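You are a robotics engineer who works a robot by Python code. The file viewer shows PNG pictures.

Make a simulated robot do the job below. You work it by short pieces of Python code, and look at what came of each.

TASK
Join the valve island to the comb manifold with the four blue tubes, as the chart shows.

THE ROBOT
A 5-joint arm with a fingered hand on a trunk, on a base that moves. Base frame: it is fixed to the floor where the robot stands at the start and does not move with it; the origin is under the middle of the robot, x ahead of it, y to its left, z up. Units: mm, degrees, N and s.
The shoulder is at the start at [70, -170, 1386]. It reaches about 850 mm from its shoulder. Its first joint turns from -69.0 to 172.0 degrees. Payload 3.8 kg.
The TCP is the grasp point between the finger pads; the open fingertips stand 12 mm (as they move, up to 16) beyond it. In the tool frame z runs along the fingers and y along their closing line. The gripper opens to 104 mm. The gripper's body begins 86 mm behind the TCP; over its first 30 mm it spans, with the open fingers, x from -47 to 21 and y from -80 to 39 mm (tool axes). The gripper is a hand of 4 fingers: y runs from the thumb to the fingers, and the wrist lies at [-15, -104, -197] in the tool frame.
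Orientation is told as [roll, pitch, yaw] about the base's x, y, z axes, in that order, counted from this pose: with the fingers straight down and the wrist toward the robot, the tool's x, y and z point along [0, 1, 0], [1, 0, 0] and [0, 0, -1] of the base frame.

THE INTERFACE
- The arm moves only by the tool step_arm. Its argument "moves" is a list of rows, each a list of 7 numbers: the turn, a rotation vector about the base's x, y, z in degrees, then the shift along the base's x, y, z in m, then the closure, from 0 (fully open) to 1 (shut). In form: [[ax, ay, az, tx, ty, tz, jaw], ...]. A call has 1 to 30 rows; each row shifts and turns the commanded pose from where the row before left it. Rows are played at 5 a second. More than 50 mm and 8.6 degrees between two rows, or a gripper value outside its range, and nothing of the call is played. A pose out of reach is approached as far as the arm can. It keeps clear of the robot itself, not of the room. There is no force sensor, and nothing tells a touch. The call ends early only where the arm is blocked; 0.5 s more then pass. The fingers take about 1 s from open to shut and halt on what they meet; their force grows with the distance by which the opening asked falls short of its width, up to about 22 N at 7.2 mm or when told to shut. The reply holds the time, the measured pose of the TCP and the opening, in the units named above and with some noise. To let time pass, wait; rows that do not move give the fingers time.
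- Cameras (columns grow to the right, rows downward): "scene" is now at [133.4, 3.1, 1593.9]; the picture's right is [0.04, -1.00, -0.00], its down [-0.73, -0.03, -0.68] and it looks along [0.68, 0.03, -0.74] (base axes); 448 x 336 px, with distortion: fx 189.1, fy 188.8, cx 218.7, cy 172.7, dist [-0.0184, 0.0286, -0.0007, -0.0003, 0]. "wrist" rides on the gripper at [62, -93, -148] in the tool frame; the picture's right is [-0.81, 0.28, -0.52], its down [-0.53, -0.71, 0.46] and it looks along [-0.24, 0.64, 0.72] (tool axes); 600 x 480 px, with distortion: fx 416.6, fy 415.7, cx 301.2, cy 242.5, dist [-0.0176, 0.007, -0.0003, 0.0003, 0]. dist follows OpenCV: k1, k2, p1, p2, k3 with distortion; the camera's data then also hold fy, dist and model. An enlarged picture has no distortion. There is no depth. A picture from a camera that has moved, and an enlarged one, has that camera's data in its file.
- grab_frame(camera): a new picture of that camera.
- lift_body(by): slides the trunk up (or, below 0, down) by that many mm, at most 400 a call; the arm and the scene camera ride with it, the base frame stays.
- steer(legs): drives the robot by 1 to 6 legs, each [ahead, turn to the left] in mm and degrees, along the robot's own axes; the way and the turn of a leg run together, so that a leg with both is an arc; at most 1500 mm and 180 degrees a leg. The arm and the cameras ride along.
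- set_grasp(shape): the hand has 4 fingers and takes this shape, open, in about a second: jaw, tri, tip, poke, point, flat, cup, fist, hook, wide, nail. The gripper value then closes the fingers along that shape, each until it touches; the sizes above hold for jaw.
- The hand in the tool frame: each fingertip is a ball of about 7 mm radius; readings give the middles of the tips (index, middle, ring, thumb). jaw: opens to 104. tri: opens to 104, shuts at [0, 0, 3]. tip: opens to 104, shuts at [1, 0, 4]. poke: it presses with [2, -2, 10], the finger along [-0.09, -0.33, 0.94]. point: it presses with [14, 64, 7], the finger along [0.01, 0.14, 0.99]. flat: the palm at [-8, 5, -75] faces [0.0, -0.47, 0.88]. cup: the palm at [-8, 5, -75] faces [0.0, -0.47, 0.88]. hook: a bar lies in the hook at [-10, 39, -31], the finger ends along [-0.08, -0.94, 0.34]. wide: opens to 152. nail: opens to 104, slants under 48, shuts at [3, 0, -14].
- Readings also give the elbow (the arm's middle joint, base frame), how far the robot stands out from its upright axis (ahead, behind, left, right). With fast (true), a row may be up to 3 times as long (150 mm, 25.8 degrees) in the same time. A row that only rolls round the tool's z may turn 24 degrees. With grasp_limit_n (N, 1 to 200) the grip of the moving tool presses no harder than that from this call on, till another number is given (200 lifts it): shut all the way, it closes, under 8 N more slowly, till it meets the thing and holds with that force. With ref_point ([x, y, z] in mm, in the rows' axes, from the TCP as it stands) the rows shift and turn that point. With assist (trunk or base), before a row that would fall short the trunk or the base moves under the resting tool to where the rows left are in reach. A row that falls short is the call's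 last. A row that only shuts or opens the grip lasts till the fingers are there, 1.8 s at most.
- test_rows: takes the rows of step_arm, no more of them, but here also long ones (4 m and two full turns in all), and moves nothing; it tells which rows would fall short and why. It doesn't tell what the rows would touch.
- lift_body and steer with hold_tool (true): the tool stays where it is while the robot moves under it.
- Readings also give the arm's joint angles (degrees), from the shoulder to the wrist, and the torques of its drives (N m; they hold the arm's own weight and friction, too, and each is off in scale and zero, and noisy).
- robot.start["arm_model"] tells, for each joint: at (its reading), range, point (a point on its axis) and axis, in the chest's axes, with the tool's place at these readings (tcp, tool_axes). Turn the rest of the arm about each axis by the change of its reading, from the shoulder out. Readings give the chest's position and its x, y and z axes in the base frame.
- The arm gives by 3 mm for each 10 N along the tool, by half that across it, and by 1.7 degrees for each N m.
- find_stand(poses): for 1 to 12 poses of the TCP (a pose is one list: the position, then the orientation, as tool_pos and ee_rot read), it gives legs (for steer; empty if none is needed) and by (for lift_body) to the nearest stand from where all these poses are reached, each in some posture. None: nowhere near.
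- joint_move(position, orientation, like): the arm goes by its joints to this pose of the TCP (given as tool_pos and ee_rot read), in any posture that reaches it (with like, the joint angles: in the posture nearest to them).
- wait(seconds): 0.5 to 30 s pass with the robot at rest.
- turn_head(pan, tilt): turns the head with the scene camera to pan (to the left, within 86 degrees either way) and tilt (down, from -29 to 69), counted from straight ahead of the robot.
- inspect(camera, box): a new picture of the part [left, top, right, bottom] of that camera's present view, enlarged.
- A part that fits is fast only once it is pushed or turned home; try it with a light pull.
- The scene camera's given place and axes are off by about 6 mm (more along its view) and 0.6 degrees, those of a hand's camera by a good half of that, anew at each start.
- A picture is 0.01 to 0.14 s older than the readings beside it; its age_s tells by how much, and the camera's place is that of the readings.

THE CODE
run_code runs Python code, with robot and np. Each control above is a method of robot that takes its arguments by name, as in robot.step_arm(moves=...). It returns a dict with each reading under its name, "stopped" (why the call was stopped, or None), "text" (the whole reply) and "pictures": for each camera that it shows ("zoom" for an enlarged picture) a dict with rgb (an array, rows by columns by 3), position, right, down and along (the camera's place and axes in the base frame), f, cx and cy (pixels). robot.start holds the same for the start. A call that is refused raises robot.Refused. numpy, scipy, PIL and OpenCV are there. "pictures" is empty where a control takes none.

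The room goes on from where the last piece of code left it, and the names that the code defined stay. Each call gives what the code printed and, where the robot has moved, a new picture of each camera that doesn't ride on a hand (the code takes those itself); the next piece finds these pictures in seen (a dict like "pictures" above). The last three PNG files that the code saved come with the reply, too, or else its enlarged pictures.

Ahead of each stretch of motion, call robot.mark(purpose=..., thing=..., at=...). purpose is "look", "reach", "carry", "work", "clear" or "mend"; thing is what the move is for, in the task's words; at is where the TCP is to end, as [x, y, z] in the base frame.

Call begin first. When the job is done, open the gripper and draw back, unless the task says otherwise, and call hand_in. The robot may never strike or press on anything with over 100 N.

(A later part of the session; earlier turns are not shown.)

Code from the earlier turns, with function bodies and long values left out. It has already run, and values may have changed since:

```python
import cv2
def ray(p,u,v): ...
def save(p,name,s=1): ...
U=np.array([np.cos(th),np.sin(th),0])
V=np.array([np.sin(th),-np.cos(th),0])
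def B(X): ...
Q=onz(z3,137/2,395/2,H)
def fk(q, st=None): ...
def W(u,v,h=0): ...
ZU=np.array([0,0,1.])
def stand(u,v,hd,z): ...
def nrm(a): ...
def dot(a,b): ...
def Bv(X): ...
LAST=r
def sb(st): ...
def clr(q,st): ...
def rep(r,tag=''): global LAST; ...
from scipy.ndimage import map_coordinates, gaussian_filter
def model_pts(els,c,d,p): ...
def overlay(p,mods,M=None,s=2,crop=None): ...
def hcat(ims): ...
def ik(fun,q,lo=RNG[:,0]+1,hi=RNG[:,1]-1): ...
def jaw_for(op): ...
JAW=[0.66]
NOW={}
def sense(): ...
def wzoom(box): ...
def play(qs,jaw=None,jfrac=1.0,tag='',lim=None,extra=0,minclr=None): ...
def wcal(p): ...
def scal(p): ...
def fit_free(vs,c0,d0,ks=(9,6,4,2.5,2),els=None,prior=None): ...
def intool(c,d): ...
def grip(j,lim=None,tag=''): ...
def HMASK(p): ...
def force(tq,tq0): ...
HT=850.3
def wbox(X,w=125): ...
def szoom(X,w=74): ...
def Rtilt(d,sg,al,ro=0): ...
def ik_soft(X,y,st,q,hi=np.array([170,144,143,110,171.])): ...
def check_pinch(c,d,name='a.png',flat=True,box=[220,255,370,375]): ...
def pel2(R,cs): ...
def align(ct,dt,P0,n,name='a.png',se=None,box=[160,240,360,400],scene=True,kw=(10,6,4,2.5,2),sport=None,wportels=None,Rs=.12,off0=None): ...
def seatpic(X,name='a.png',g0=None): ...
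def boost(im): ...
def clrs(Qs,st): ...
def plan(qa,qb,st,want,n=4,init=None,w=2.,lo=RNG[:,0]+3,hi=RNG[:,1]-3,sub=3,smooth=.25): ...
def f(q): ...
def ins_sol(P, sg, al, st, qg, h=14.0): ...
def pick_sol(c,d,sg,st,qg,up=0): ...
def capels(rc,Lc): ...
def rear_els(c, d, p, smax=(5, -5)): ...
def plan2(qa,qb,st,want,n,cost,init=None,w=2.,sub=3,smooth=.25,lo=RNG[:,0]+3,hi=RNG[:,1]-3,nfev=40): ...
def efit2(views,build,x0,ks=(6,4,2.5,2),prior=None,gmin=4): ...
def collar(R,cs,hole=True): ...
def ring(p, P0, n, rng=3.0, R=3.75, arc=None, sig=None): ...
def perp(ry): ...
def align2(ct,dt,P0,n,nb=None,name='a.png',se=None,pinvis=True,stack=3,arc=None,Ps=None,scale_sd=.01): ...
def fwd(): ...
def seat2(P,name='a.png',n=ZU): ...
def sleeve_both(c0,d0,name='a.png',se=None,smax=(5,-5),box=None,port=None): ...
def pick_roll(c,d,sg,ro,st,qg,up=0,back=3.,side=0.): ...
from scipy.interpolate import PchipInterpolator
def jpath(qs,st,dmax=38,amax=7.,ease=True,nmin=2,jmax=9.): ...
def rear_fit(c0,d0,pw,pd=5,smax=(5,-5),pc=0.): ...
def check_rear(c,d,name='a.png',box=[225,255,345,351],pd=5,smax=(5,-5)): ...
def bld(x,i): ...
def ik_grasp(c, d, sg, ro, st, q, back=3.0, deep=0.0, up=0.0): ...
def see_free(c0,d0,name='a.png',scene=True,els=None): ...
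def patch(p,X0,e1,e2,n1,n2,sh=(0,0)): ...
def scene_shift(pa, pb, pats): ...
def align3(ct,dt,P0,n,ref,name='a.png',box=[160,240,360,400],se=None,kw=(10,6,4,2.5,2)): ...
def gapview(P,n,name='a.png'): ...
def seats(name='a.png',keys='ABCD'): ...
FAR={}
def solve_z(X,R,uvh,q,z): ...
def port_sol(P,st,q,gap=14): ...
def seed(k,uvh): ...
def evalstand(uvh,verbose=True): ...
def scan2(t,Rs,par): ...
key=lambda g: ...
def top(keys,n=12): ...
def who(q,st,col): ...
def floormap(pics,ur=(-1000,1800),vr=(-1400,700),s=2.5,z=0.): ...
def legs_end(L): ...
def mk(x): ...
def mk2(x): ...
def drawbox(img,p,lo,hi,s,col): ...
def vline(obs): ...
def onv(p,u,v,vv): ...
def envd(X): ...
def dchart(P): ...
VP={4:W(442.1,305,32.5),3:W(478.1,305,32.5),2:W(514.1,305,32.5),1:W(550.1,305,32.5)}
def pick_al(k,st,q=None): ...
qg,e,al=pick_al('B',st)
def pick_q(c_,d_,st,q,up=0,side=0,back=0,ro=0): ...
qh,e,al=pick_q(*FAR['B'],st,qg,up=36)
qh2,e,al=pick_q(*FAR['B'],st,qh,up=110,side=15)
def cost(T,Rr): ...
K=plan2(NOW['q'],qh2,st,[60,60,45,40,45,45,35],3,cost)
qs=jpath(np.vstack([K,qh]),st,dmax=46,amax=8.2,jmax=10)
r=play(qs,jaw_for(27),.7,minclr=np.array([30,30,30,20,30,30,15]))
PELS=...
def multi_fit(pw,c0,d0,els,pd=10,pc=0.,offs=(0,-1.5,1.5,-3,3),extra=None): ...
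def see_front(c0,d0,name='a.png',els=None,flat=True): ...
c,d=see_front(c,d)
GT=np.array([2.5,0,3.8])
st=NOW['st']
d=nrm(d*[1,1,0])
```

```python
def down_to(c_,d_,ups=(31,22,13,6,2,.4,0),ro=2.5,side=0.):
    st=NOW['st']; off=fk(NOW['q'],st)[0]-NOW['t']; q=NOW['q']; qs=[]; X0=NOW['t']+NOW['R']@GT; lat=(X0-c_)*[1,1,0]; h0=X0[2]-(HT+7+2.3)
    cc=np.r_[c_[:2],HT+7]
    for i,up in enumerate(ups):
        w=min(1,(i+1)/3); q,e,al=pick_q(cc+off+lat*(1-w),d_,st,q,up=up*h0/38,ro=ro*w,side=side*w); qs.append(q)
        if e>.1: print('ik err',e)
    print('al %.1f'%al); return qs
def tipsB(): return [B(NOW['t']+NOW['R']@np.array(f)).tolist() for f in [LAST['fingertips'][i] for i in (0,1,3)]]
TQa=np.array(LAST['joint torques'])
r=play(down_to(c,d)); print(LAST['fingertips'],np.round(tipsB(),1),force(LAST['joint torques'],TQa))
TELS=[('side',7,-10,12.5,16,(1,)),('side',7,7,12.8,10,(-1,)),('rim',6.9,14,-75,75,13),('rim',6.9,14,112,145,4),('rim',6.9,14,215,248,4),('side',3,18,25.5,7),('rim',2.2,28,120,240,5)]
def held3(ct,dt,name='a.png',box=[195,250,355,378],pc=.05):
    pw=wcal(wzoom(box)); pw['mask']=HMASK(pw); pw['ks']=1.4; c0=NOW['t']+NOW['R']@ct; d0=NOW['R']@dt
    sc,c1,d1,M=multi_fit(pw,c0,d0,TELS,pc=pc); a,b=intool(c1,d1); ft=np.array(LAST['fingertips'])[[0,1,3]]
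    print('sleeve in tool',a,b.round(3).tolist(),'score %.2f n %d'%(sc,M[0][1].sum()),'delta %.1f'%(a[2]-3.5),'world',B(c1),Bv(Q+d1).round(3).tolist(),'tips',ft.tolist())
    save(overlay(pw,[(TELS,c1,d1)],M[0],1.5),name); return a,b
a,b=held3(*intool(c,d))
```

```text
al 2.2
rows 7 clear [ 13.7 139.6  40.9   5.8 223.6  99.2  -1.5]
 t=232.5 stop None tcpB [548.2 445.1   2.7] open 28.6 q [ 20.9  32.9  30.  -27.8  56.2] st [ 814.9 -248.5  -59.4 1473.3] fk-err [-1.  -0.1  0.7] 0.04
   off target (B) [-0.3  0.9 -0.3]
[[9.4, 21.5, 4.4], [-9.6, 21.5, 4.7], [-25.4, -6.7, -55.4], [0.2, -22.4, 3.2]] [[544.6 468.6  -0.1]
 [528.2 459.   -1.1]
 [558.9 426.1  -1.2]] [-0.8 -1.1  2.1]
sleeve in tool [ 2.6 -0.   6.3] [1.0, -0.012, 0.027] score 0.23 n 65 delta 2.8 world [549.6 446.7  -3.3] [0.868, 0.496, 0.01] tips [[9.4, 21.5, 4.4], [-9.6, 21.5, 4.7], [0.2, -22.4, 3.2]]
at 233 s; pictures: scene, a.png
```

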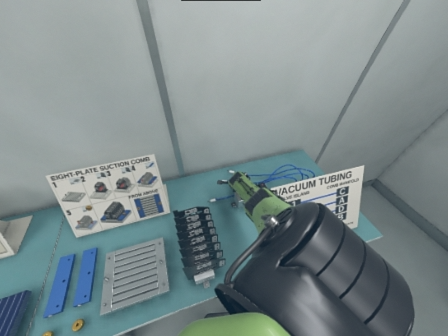

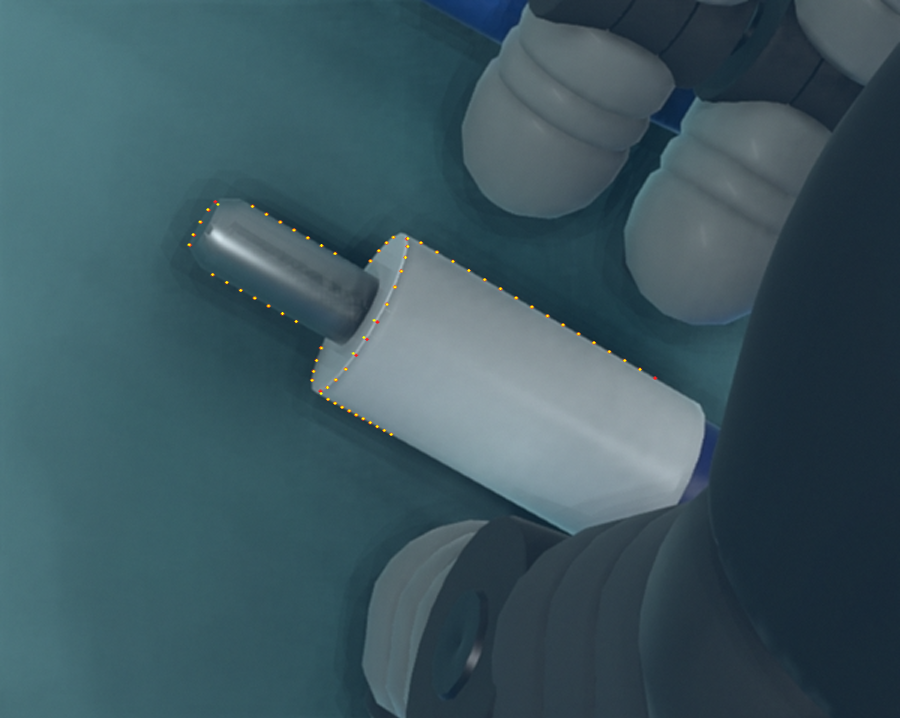

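```python
r=grip(1.0,12)
ct,dt=held3(a,b); print(force(LAST['joint torques'],TQa))
```

```text
t=233.8 stop None tcpB [548.4 445.2   3. ] open 10.7 q [ 20.9  32.9  30.1 -27.9  56.2] st [ 814.9 -248.4  -59.4 1473.3] fk-err [-0.8 -0.2  0.7] 0.04
[[9.0, 10.2, 4.4], [-9.5, 11.6, 4.4], [-25.4, -6.7, -55.4], [0.0, -15.6, 3.2]]
sleeve in tool [ 2.4 -1.4  6.2] [0.999, -0.042, 0.025] score 0.34 n 63 delta 2.7 world [550.5 445.6  -3. ] [0.883, 0.469, 0.011] tips [[9.0, 10.2, 4.4], [-9.5, 11.6, 4.4], [0.0, -15.6, 3.2]]
[ 0.9 -3.6  5.2]
at 234 s; pictures: scene, a.png
```

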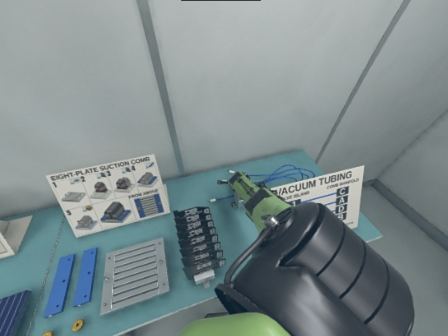

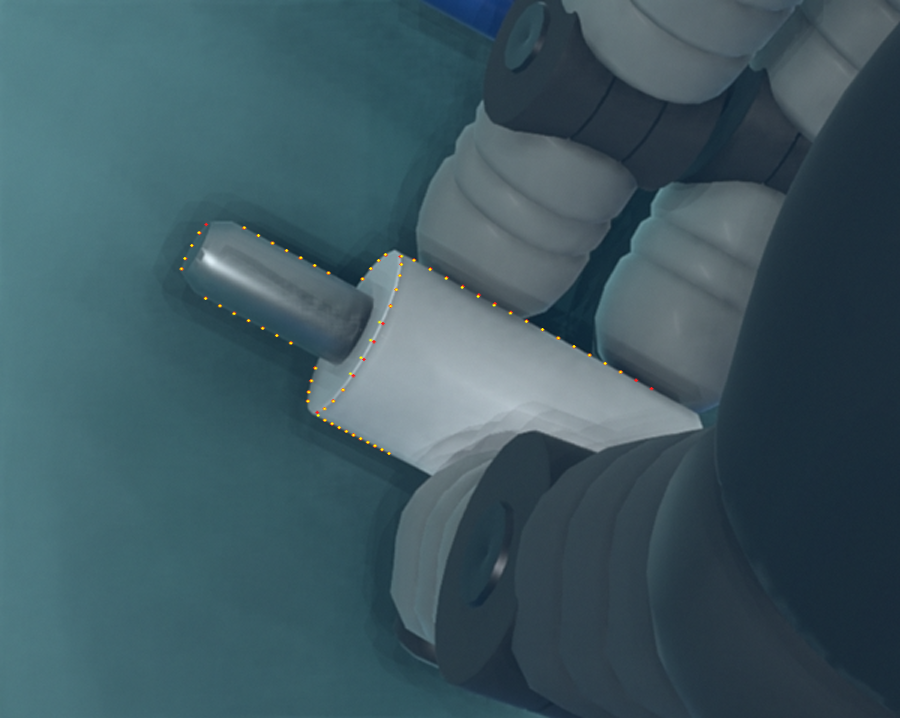

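```python
robot.mark(purpose='carry',thing='blue tube from comb port B to valve port 4',at=[float(x) for x in VP[4]-V*40])
def shift_axis(vecs):
    q=NOW['q']; st=NOW['st']; tf,Rf,_=fk(q,st); qs=[]
    for v_ in vecs:
        def f(q): t,R,P=fk(q,st); return np.r_[t+R@GT-(tf+Rf@GT+v_),200*(R[:,1]-Rf[:,1])]
        q,e=ik(f,q); qs.append(q)
    return qs
r=play(shift_axis([ZU*.9,ZU*.9,ZU*.9])); print(force(LAST['joint torques'],TQa))
ct,dt=held3(ct,dt)
```

```text
rows 3 clear [ 14.6 141.9  42.8   7.1 224.4  99.9  -1.4]
 t=234.6 stop None tcpB [546.9 444.3   3.4] open 9.4 q [ 20.7  32.9  30.6 -28.3  56.3] st [ 814.9 -248.4  -59.4 1473.3] fk-err [1.4 0.2 0.7] 0.06
   off target (B) [ 0.  -0.7 -0.3]
[ 0.9 -3.3  3.5]
sleeve in tool [ 2.7 -0.3  6.2] [1.0, -0.02, 0.019] score 0.39 n 65 delta 2.7 world [550.2 446.   -2.2] [0.872, 0.489, 0.018] tips [[9.1, 10.1, 3.0], [-8.1, 11.0, 4.3], [1.1, -11.2, 2.6]]
at 235 s; pictures: scene, a.png
```

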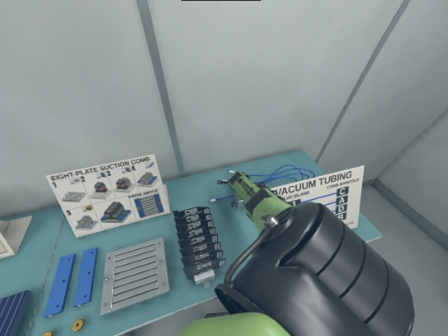

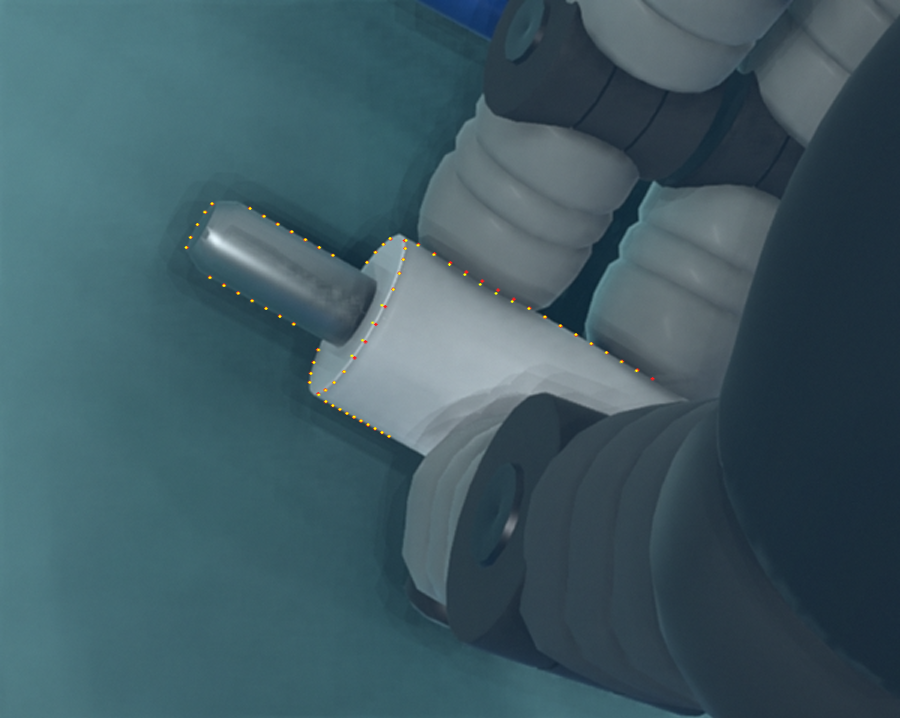

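```python
r=play(shift_axis([ZU*2.5,ZU*8+V*.5,ZU*17+V*1.5,ZU*26+V*2.5,ZU*30+V*3]))
ct,dt=held3(ct,dt)
st=NOW['st']; u0,v0,hd0,z0=sb(st); st4=stand(u0,v0,-53,z0)
def cpose(q,st): t,R,_=fk(q,st); return t+R@ct,R@dt
def ik_c(X,dw,st,q,w=200):
    def f(q): t,R,P=fk(q,st); return np.r_[t+R@ct-X,w*(R@dt-dw)]
    return ik(f,q)
hdir=lambda a,p=0:(U*np.cos(np.radians(a))+V*np.sin(np.radians(a)))*np.cos(np.radians(p))+ZU*np.sin(np.radians(p))
q=NOW['q']
for X,a_,s_ in [(W(540,448,70),33,st),(W(500,430,128),42,st),(W(480,400,135),50,st),(W(520,390,135),50,st4),(W(480,330,135),68,st4),(W(455,272,115),85,st4),(W(445,262,70),90,st4),(VP[4]-V*42,90,st4)]:
    q,e=ik_c(X,hdir(a_),s_,q); R=fk(q,s_)[1]; print(B(X),q.round(),'%.1f'%e,'z',Bv(Q+R[:,2]).round(2).tolist(),clr(q,s_).round())
```

```text
rows 5 clear [ 16.9 138.5  41.4   8.9 225.   99.8   0.7]
 t=235.9 stop None tcpB [548.3 447.9  34. ] open 9.4 q [ 17.   34.6  43.3 -40.2  56.3] st [ 814.9 -248.5  -59.4 1473.3] fk-err [-0.4 -0.9  0.5] 0.08
   off target (B) [-0.1  0.6  0. ]
sleeve in tool [ 2.8 -0.4  6.2] [1.0, -0.021, 0.011] score 0.35 n 65 delta 2.7 world [550.  449.5  27.8] [0.871, 0.49, -0.036] tips [[9.1, 10.1, 3.0], [-8.1, 11.0, 4.3], [1.1, -11.2, 2.6]]
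[540. 448.  70.] [  9.  39.  59. -49.  66.] 0.0 z [-0.05, 0.1, -0.99] [ 88. 143.  36.  35. 240. 132.  61.]
[500. 430. 128.] [ -0.  46.  75. -63.  80.] 0.0 z [-0.12, 0.15, -0.98] [148. 167.  42.  59. 226. 175.  85.]
[480. 400. 135.] [ -6.  49.  81. -71.  89.] 0.0 z [-0.15, 0.14, -0.98] [155. 200.  43.  57. 203. 182.  61.]
[520. 390. 135.] [-16.  53.  88. -76. 102.] 0.0 z [-0.18, 0.17, -0.97] [153. 211.  62.  56. 234. 146.  85.]
[480. 330. 135.] [-21.  52.  92. -92. 117.] 0.0 z [-0.28, 0.13, -0.95] [151. 274.  54.  54. 199. 152.  66.]
[455. 272. 115.] [ -20.   48.   89. -103.  127.] 0.0 z [-0.36, 0.04, -0.93] [130. 290.  24.  60. 175. 133.  85.]
[445. 262.  70.] [-17.  43.  78. -96. 128.] 0.0 z [-0.31, 0.01, -0.95] [ 86. 287.  26.  51. 144. 117.  90.]
[442.1 263.   32.5] [-14.  41.  70. -88. 127.] 0.0 z [-0.25, 0.01, -0.97] [ 51. 286.  12.  42. 128. 111.  88.]
at 236 s; pictures: scene, a.png
```

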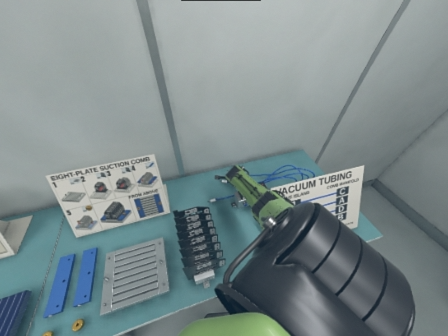

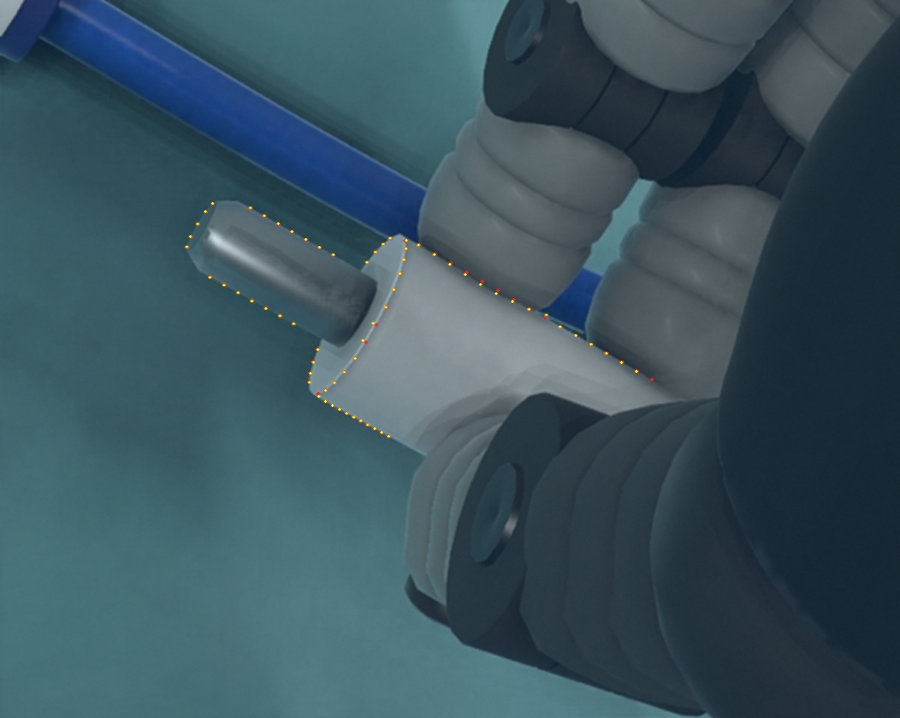

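```python
q=NOW['q']; K=[q]
for X,a_ in [(W(540,448,72),33),(W(505,430,122),43),(W(476,398,136),52)]:
    q,e=ik_c(X,hdir(a_),st,q); K.append(q)
r=play(jpath(K,st,dmax=26,amax=6),lim=16,minclr=np.array([30,30,20,15,30,30,10]))
print(clr(NOW['q'],st4).round(),B(fk(NOW['q'],st4)[0]))
r=robot.steer(legs=[[0,6.4]]); rep(r); sense()
ct,dt=held3(ct,dt,'b.png')
save(hcat([NOW['w']['rgb'],cv2.resize(szoom(W(400,400,80),130)['rgb'],None,fx=1.5,fy=1.5,interpolation=cv2.INTER_CUBIC)]),'a.png')
```

```text
rows 8 clear [ 53.8 137.4  36.3  29.2 199.8 113.5  33.3]
 t=238.0 stop None tcpB [474.3 395.5 141.5] open 8.4 q [ -5.4  48.9  80.7 -71.7  90.5] st [ 814.9 -248.3  -59.4 1473.3] fk-err [ 0.4 -0.1  0.1] 0.08
   off target (B) [-0.5  0.7 -0.4]
[155. 166.  70.  67. 269. 153. 117.] [548.3 429.7 141.7]
 t=239.4 stop None tcpB [549.1 430.6 142.6] open 7.6 q [ -5.3  48.9  80.7 -71.8  90.4] st [ 813.8 -247.5  -53.  1474. ] fk-err [-1.  -0.9  0.2] 0.23
sleeve in tool [1.8 0.7 7.9] [0.999, 0.044, 0.028] score 0.43 n 61 delta 4.4 world [548.  434.  134.6] [0.652, 0.759, -0.005] tips [[7.6, 9.8, 3.9], [-10.2, 10.6, 3.7], [0.9, -12.6, 2.7]]
at 239 s; pictures: scene, b.png, a.png
```

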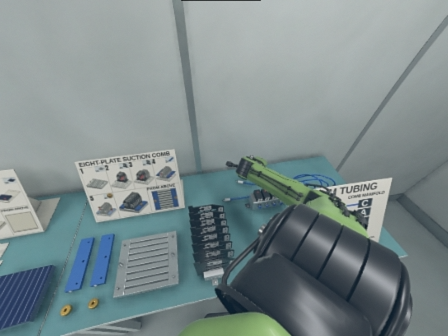

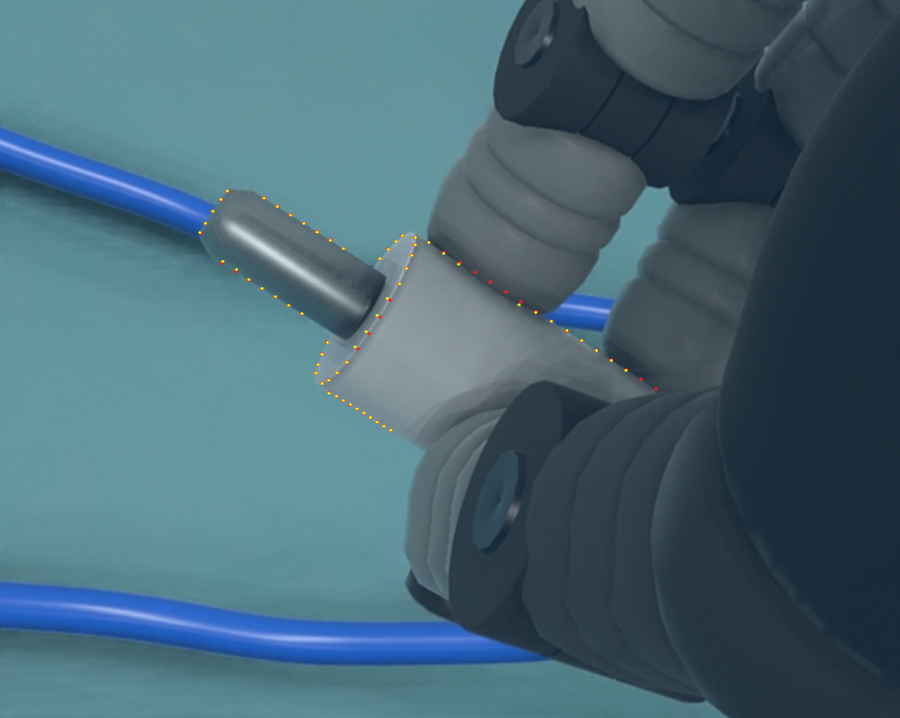

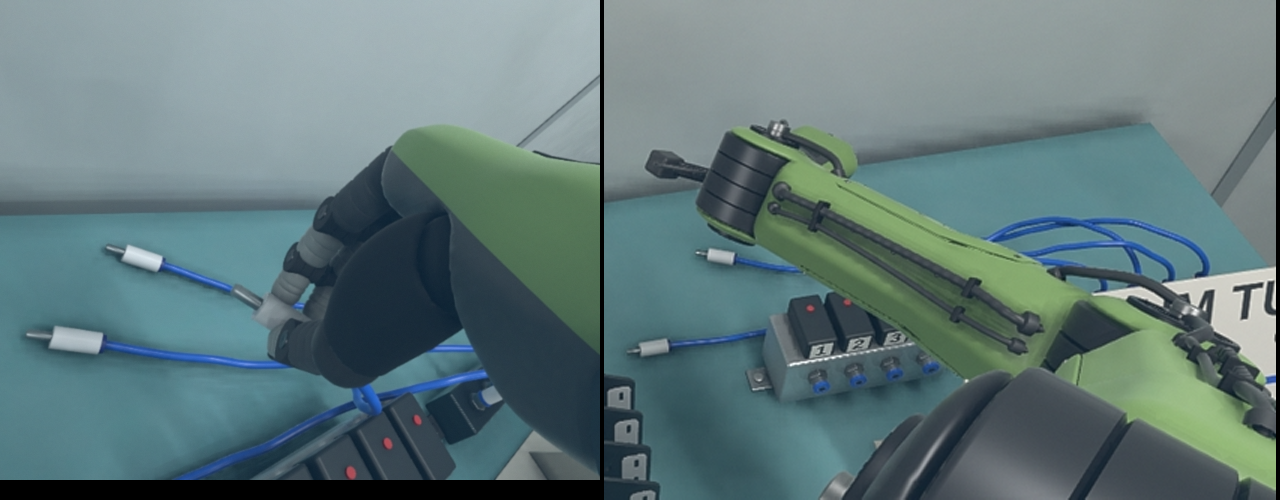

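```python
def held3(ct,dt,name='a.png',box=[195,250,355,378],pc=.02,ysd=.35):
    zs=[wzoom(box) for _ in range(2)]; pw=wcal(zs[0]); pw['rgb']=np.mean([z['rgb'] for z in zs],0).astype(np.uint8); pw['mask']=HMASK(pw); pw['ks']=1.4; c0=NOW['t']+NOW['R']@ct; d0=NOW['R']@dt
    sc,c1,d1,M=multi_fit(pw,c0,d0,TELS,pc=pc); a0,b=intool(c1,d1); ft=np.array(LAST['fingertips'])[[0,1,3]]; ym=(ft[0,1]+ft[1,1])/4+ft[2,1]/2
    ry=NOW['R'].T@nrm(c1-pw['position']); a=a0+ry*(ym-a0[1])/ry[1]*.6
    print('sleeve in tool',a0,'with tips',a,b.round(3).tolist(),'score %.2f'%sc,'delta %.1f'%(a[2]-3.5),'tips',ft.tolist(),'mid y %.1f'%ym,'opening',LAST['opening'])
    save(overlay(pw,[(TELS,c1,d1)],M[0],1.5),name); return a,b
for i in range(2): ct2,dt2=held3(ct,dt)
ps=scal(szoom(VP[2]+U*5)); VS_={}
for k in (1,2,3):
    VS_[k],sc_=ring(ps,VP[k],-V,rng=4); print(k,Bv(Q+VS_[k]-VP[k]),round(sc_,1))
save(overlay(ps,[([('rim',3.75,0,0,340,18)],VS_[k],-V) for k in VS_],None,3),'b.png'); REFV=ps
```

```text
sleeve in tool [1.8 0.7 7.9] with tips [ 2.6 -0.4  6. ] [0.999, 0.044, 0.028] score 0.42 delta 2.5 tips [[7.6, 9.8, 3.9], [-10.2, 10.6, 3.7], [0.9, -12.6, 2.7]] mid y -1.2 opening 7.6
sleeve in tool [1.8 0.7 7.9] with tips [ 2.6 -0.4  6. ] [0.999, 0.044, 0.028] score 0.43 delta 2.5 tips [[7.6, 9.8, 3.9], [-10.2, 10.6, 3.7], [0.9, -12.6, 2.7]] mid y -1.2 opening 7.6
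1 [-0.   0.5  0.3] 10.2
2 [-0.2  0.4  0.3] 6.6
3 [-0.3  0.3  0.3] 6.3
at 239 s; pictures: a.png, b.png
```

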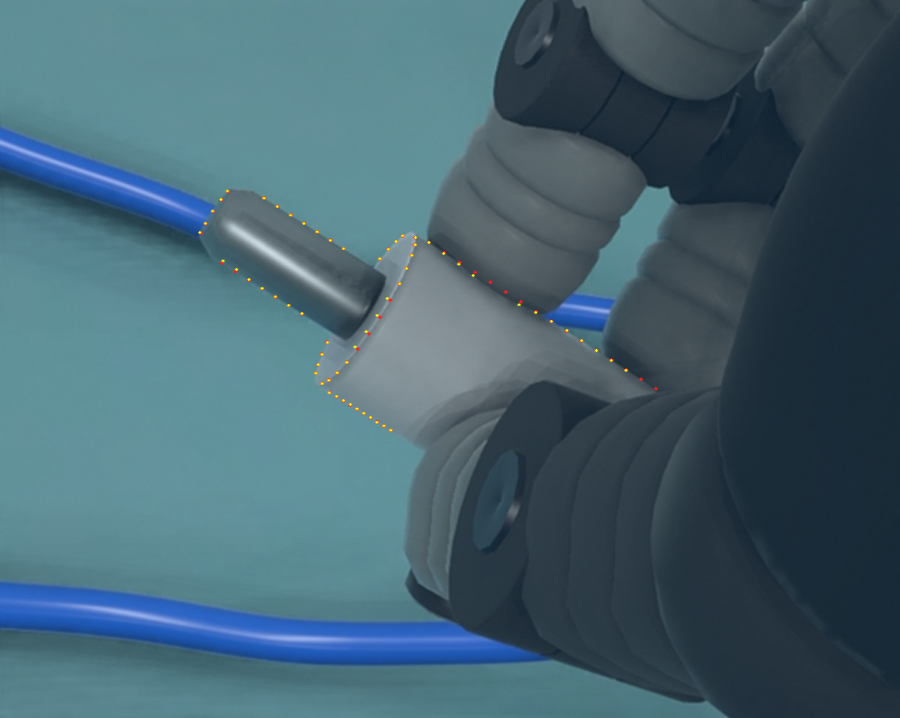

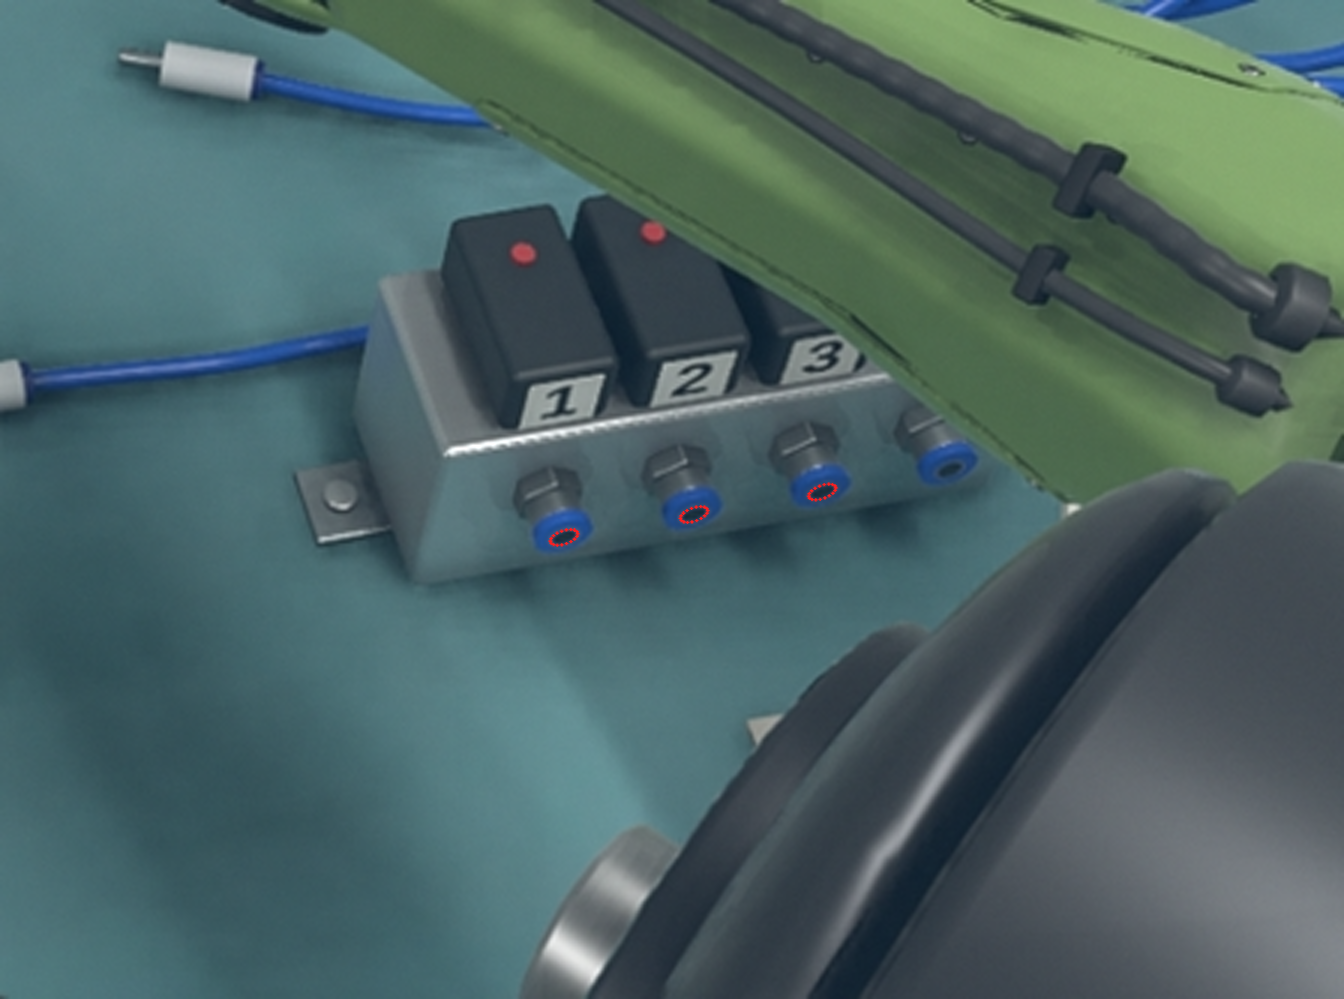

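```python
ct,dt=ct2,dt2; st=NOW['st']; q=NOW['q']; K=[q]
for X,a_ in [(W(515,385,137),56),(W(483,325,134),70),(W(458,276,112),84),(W(447,267,72),90)]:
    q,e=ik_c(X,hdir(a_),st,q); K.append(q)
qs=jpath(K,st,dmax=26,amax=6)
tips=np.array([(lambda t,R,_:t+R@(ct+28*dt))(*fk(q,st)) for q in qs]); print('pin',envd(tips).min(0))
r=play(qs,minclr=np.array([30,30,18,15,30,30,10]))
ct2,dt2=held3(ct,dt,'b.png')
save(hcat([NOW['w']['rgb'],cv2.resize(szoom(W(420,300,60),110)['rgb'],None,fx=1.5,fy=1.5,interpolation=cv2.INTER_CUBIC)]),'a.png')
```

```text
pin [ 81.7 179.5  76.7  26.9 160.6 218.9  73.6]
rows 12 clear [ 88.6 172.   26.7  44.1 144.5 121.   68.2]
 t=242.1 stop None tcpB [449.4 264.5  78.4] open 7.4 q [-18.6  44.3  80.5 -94.5 126.4] st [ 816.  -247.1  -53.  1474.1] fk-err [ 0.6 -0.1  0.4] 0.08
   off target (B) [0.7 0.2 0.6]
sleeve in tool [1.4 1.2 9.3] with tips [ 2.3 -0.2  6.9] [1.0, -0.007, -0.005] score 0.56 delta 3.4 tips [[8.5, 9.5, 2.3], [-10.2, 10.6, 3.7], [-0.1, -12.3, 3.9]] mid y -1.1 opening 7.4
at 242 s; pictures: scene, b.png, a.png
```

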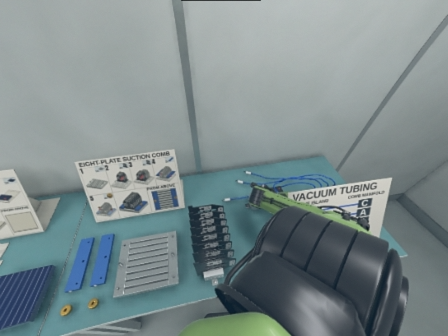

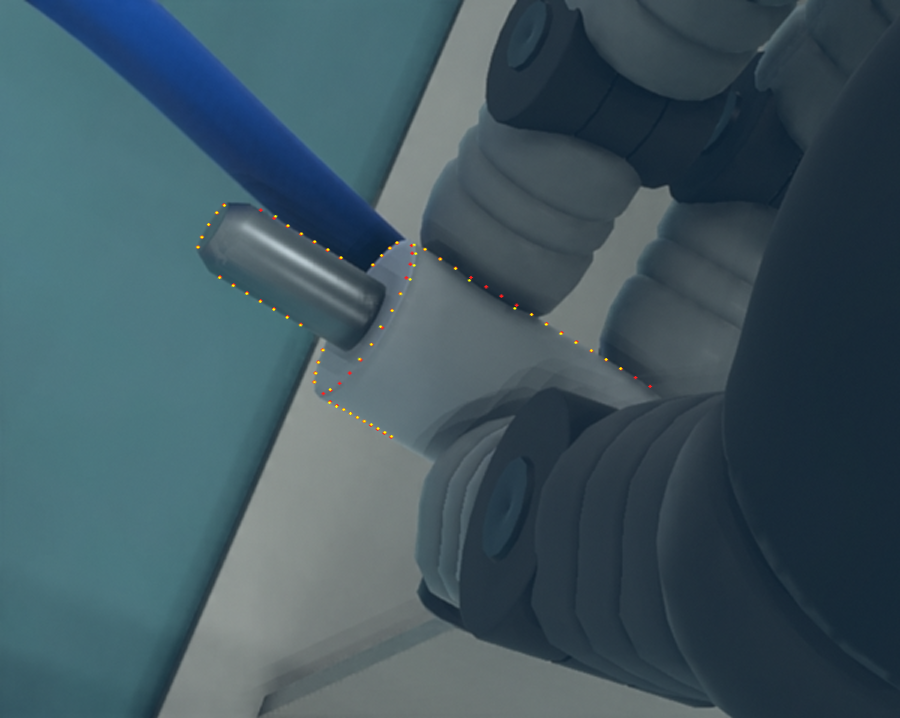

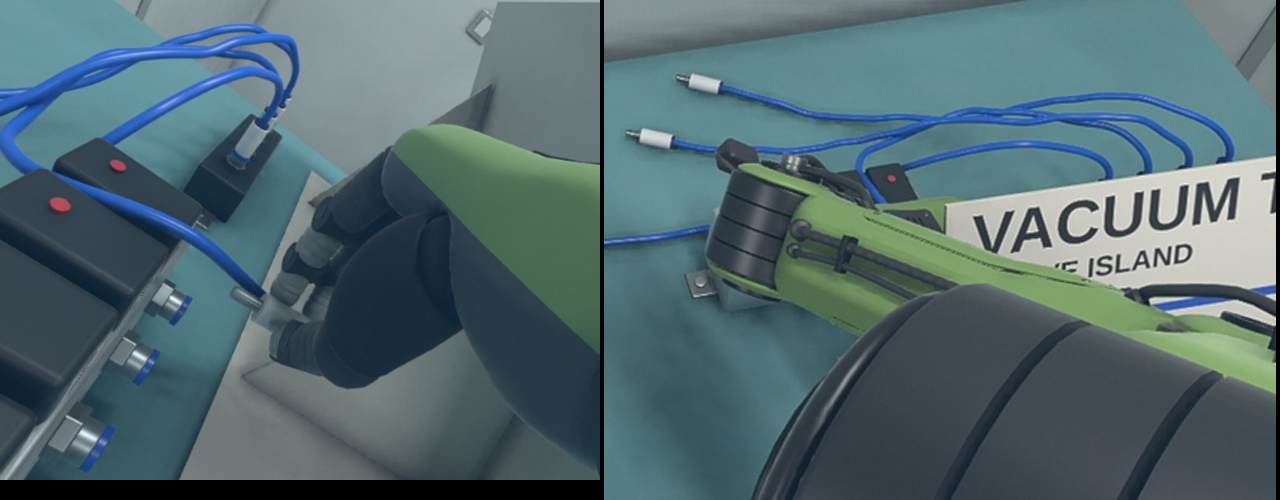

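```python
def tube_trace(p,pts,R=3.,n=14):
    # pts: rough polyline in the picture; depth from the tube's width
    im=p['rgb'].astype(float); f=gaussian_filter((im[...,2]-im[...,0])/(im[...,2]+im[...,0]+8),.8)
    pts=np.array(pts,float); s=np.r_[0,np.cumsum(np.linalg.norm(np.diff(pts,axis=0),axis=1))]; sp=PchipInterpolator(s,pts); out=[]
    for a in np.linspace(0,s[-1],n):
        x=sp(a); t=nrm(sp(min(a+3,s[-1]))-sp(max(a-3,0))); nn=np.array([-t[1],t[0]]); ss=np.arange(-45,45.1,.25); xy=x+ss[:,None]*nn; pr=map_coordinates(f,[xy[:,1],xy[:,0]],order=1,mode='nearest')
        m=pr>.42; c=len(ss)//2
        if not m[c]: continue
        i=c
        while i>0 and (m[i] or m[max(i-12,0):i].any()): i-=1
        j=c
        while j<len(ss)-1 and (m[j] or m[j:j+12].any()): j+=1
        o,d1=ray(p,*xy[i]); _,d2=ray(p,*xy[j]); ang=np.arccos(nrm(d1)@nrm(d2)); X=o+nrm(nrm(d1)+nrm(d2))*R/np.sin(ang/2); out.append(X)
    return np.array(out)
z=wcal(wzoom([60,150,340,374])); save(z,'a.png',2); s_=600/280
P=tube_trace(z,(np.array([(100,194),(150,214),(200,240),(235,268),(255,286)])-[60,150])*s_)
for X in P: print(B(X))
print(B(z['position']))
```

```text
[426.9 366.7  58.2]
[452.2 353.6  80.2]
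[475.4 343.  100.5]
[490.3 335.8 113.5]
[501.3 330.4 123.1]
[490.3 328.4 113.5]
[380.1 333.5  27.7]
[373.2 325.5  23.4]
[445.9 317.2  82.5]
[444.5 311.4  80.9]
[438.6 305.   75.2]
[430.9 297.8  67.6]
[426.7 290.4  62.7]
[404.6 278.6  43.1]
[584.1 317.4 191.3]
at 242 s; pictures: a.png
```

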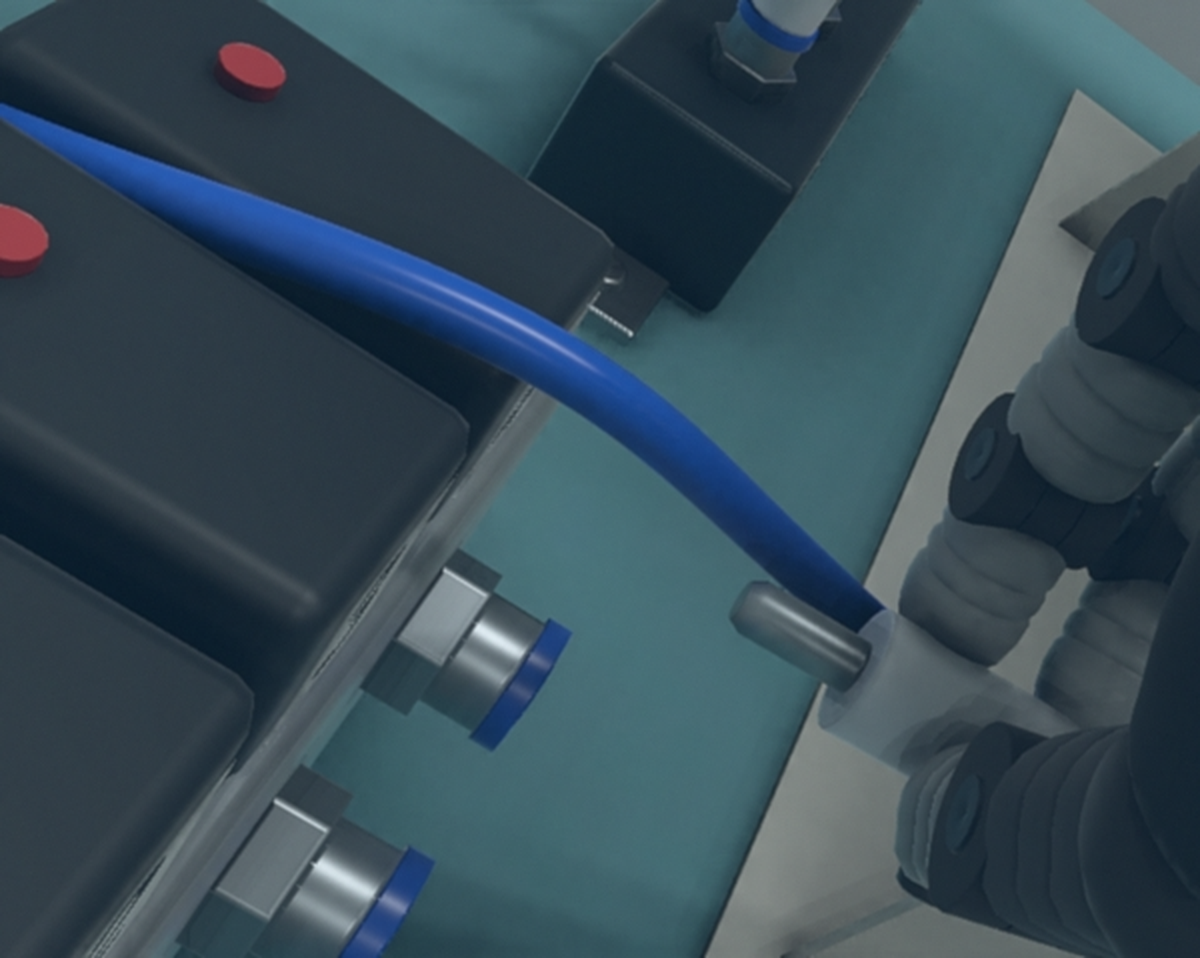

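```python
ct,dt=ct2,dt2; st=NOW['st']; q=NOW['q']; K=[q]
for X in [W(445.5,265,50),VP[4]-V*38.5]:
    q,e=ik_c(X,V,st,q); K.append(q)
qs=jpath(K,st,dmax=12,amax=4)
r=play(qs,minclr=np.array([30,30,12,15,30,30,10]))
ct2,dt2=held3(ct,dt,'b.png')
save(hcat([NOW['w']['rgb'],wzoom([150,200,370,376])['rgb']]),'a.png')
```

```text
rows 6 clear [ 51.4 280.9  17.   37.3 127.1 110.9  82.5]
 t=243.8 stop None tcpB [442.3 262.8  38.5] open 7.4 q [-13.3  40.9  69.1 -87.7 125.5] st [ 816.1 -247.1  -53.  1474.1] fk-err [ 3.4 -0.4  1. ] 0.07
   off target (B) [-0.3 -0.7 -0.6]
sleeve in tool [2.  0.  7.6] with tips [ 2.6 -0.8  6.2] [0.999, -0.019, -0.038] score 0.48 delta 2.7 tips [[7.8, 8.6, 3.6], [-10.2, 10.6, 3.7], [-0.1, -12.3, 3.9]] mid y -1.4 opening 7.4
at 244 s; pictures: scene, b.png, a.png
```

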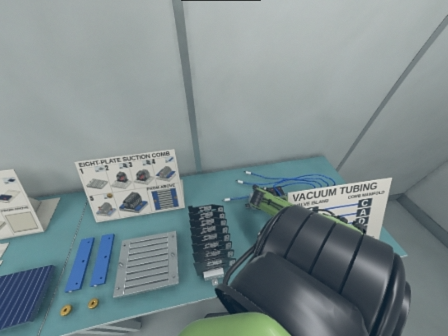

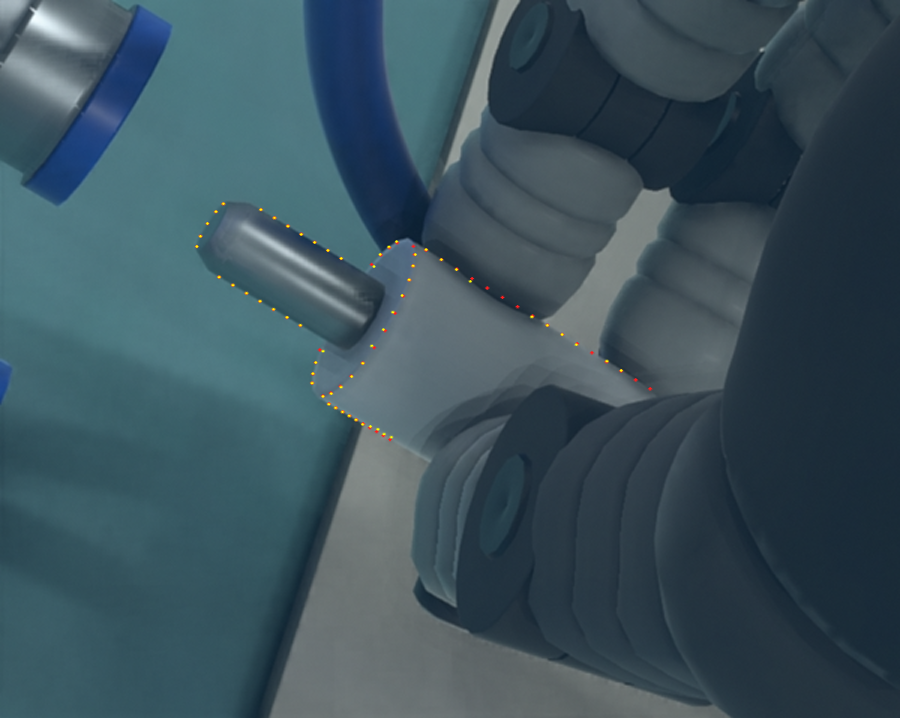

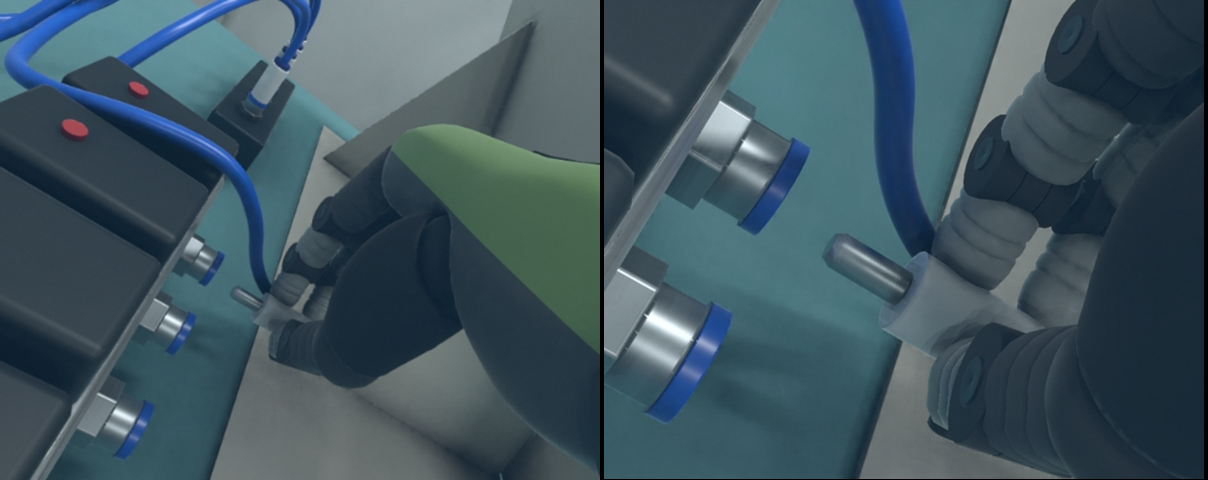

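```python
def cel(R): return [('rim',R,-3,-70,70,11),('rim',R,0,-70,70,11),('side',R,-2.4,-.6,8)]
def valve_fit(keys,name='c.png',sd=1.2,off0=None):
    views=[]
    for k in keys:
        p=wcal(wzoom(wbox(VP[k]+V*2,100))); p['ks']=2; views.append(p)
    k0=keys[0]
    def bld(x,i): return cel(x[3]),VP[keys[i]]+x[:3]+(VP[keys[i]]-VP[k0])@U*(x[4]*V+x[5]*ZU),-V
    x,M,e=efit2(views,bld,np.r_[np.zeros(3) if off0 is None else off0,8,0,0],ks=(14,9,5,3,2),prior=lambda x:np.r_[x[:3]*.8/sd,(x[3]-7.98)*30,x[4]*300,x[5]*400])
    print('valve off',Bv(Q+x[:3]).round(2).tolist(),'R %.2f'%x[3],'slopes',x[4:].round(4).tolist(),e)
    save(hcat([overlay(p,[bld(x,i)],M[i],.9)[:,100:440] for i,p in enumerate(views)]),name); return x[:3]
def align4(ct,dt,k,others,name='a.png',box=[190,240,350,368],wy=.55):
    off=valve_fit([k]+others); P=VP[k]+off
    zs=[wzoom(box) for _ in range(2)]; pw=wcal(zs[0]); pw['rgb']=np.mean([z['rgb'] for z in zs],0).astype(np.uint8); pw['mask']=HMASK(pw); pw['ks']=1.4; c0=NOW['t']+NOW['R']@ct; d0=NOW['R']@dt
    sc,c1,d1,M=multi_fit(pw,c0,d0,TELS,pc=.02,offs=(0,-1.2,1.2)); a0,b=intool(c1,d1); ft=np.array(LAST['fingertips'])[[0,1,3]]; ym=(ft[0,1]+ft[1,1])/4+ft[2,1]/2
    ry=nrm(c1-pw['position']); rt=NOW['R'].T@ry; s=(ym+.4-a0[1])/rt[1]*wy; a=a0+rt*s; c=c1+ry*s; tip=c+28*d1*(1+s/190); e_=tip-P
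    r2=nrm(P-pw['position']); r2=nrm(r2-V*(r2@V)); lat=np.cross(V,r2)
    print('held',a0,'->',a,b.round(3).tolist(),'score %.2f'%sc,'mid y %.1f'%ym)
    print('=> tip-port',Bv(Q+e_).round(2).tolist(),'along ray %.2f across %.2f'%(e_@r2,e_@lat),'axis',Bv(Q+d1).round(3).tolist(),'ray',Bv(Q+r2).round(2).tolist())
    save(overlay(pw,[(TELS,c1,d1),(cel(8),P,-V)],M[0],1.6),name); return dict(ct=a,dt=b,Pj=P,tip=tip,ray=r2,lat=lat)
for i in range(2): A_=align4(ct2,dt2,4,[3,2])
```

```text
valve off [1.85, -0.23, 0.16] R 7.98 slopes [0.0016, -0.0005] [0.89, 0.73, 0.9]
held [2.  0.  7.7] -> [ 2.4 -0.5  6.8] [0.999, -0.017, -0.036] score 0.48 mid y -1.4
=> tip-port [-1.32, -11.12, 0.25] along ray 0.76 across -1.11 axis [0.016, 0.999, 0.032] ray [-0.71, 0.0, -0.71]
valve off [0.12, -0.64, -2.08] R 7.98 slopes [-0.0003, -0.0001] [1.28, 1.11, 1.61]
held [2.  0.2 7.9] -> [ 2.4 -0.4  6.8] [0.999, -0.022, -0.04] score 0.47 mid y -1.4
=> tip-port [0.49, -10.71, 2.54] along ray -2.15 across -1.44 axis [0.021, 0.999, 0.035] ray [-0.71, -0.0, -0.71]
at 244 s; pictures: c.png, a.png
```

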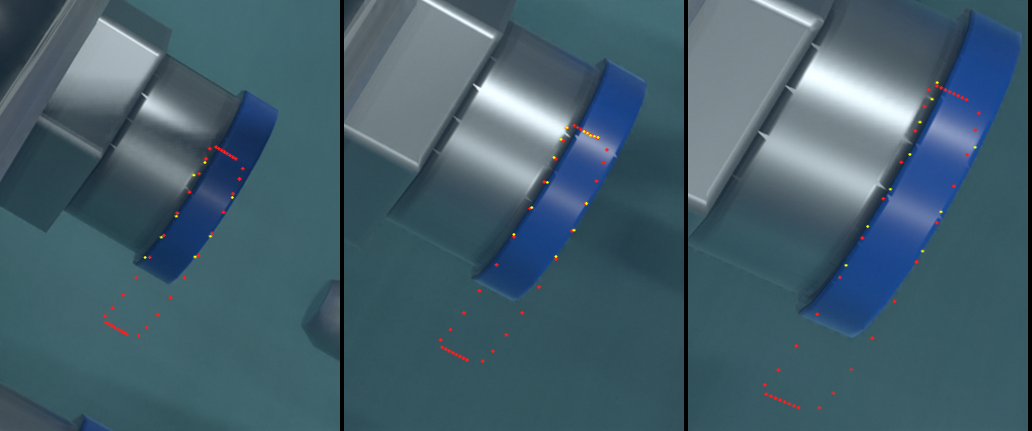

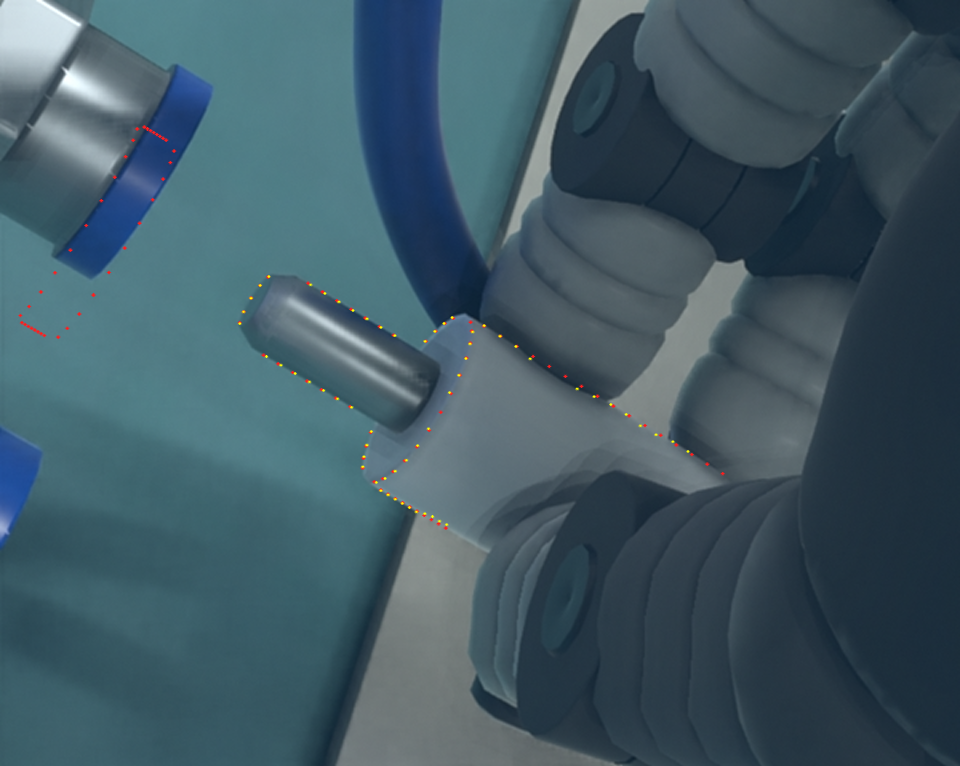

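```python
for o in ([-3,0,2],[-4.5,0,1],[-1.5,0,4]):
    off=valve_fit([4,3,2],sd=8,off0=U*o[0]+V*o[1]+ZU*o[2])
```

```text
valve off [-1.9, -0.5, 2.86] R 7.99 slopes [0.0042, 0.0002] [0.6, 0.53, 0.31]
valve off [-1.9, -0.51, 2.86] R 7.99 slopes [0.0043, 0.0002] [0.62, 0.55, 0.3]
valve off [-1.87, -0.5, 2.91] R 7.99 slopes [0.0043, 0.0006] [0.62, 0.53, 0.27]
at 244 s; pictures: c.png
```

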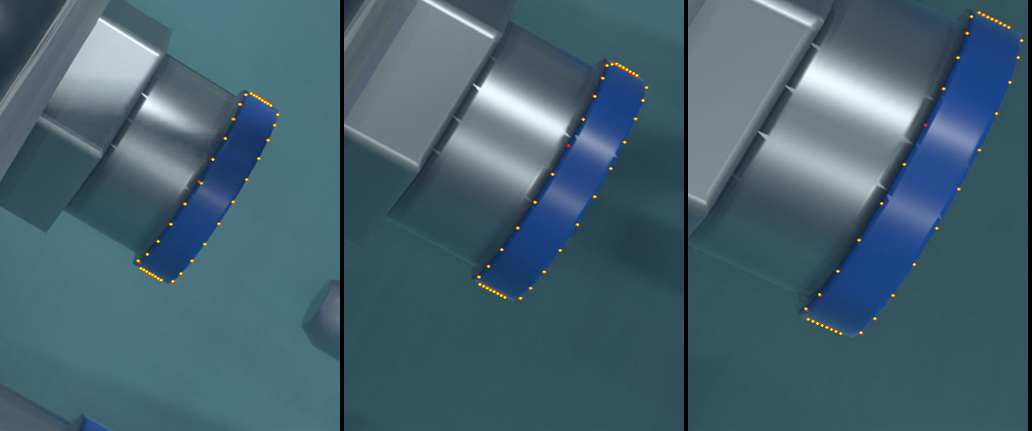

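```python
VP0=dict(VP)
for k in VP: VP[k]=VP0[k]+off
for i in range(2): A_=align4(ct2,dt2,4,[3,2])
```

```text
valve off [0.0, 0.02, 0.02] R 7.99 slopes [0.004, 0.0006] [0.64, 0.44, 0.27]
held [2.  0.1 7.7] -> [ 2.4 -0.5  6.8] [0.999, -0.018, -0.036] score 0.49 mid y -1.4
=> tip-port [2.4, -10.88, -2.53] along ray 0.00 across 3.49 axis [0.017, 0.999, 0.032] ray [-0.73, -0.0, -0.69]
valve off [0.0, 0.02, 0.02] R 7.99 slopes [0.0041, 0.0007] [0.63, 0.42, 0.23]
held [2.  0.1 7.7] -> [ 2.4 -0.5  6.8] [0.999, -0.018, -0.036] score 0.50 mid y -1.4
=> tip-port [2.38, -10.88, -2.55] along ray 0.03 across 3.48 axis [0.016, 0.999, 0.031] ray [-0.73, -0.0, -0.69]
at 244 s; pictures: c.png, a.png
```

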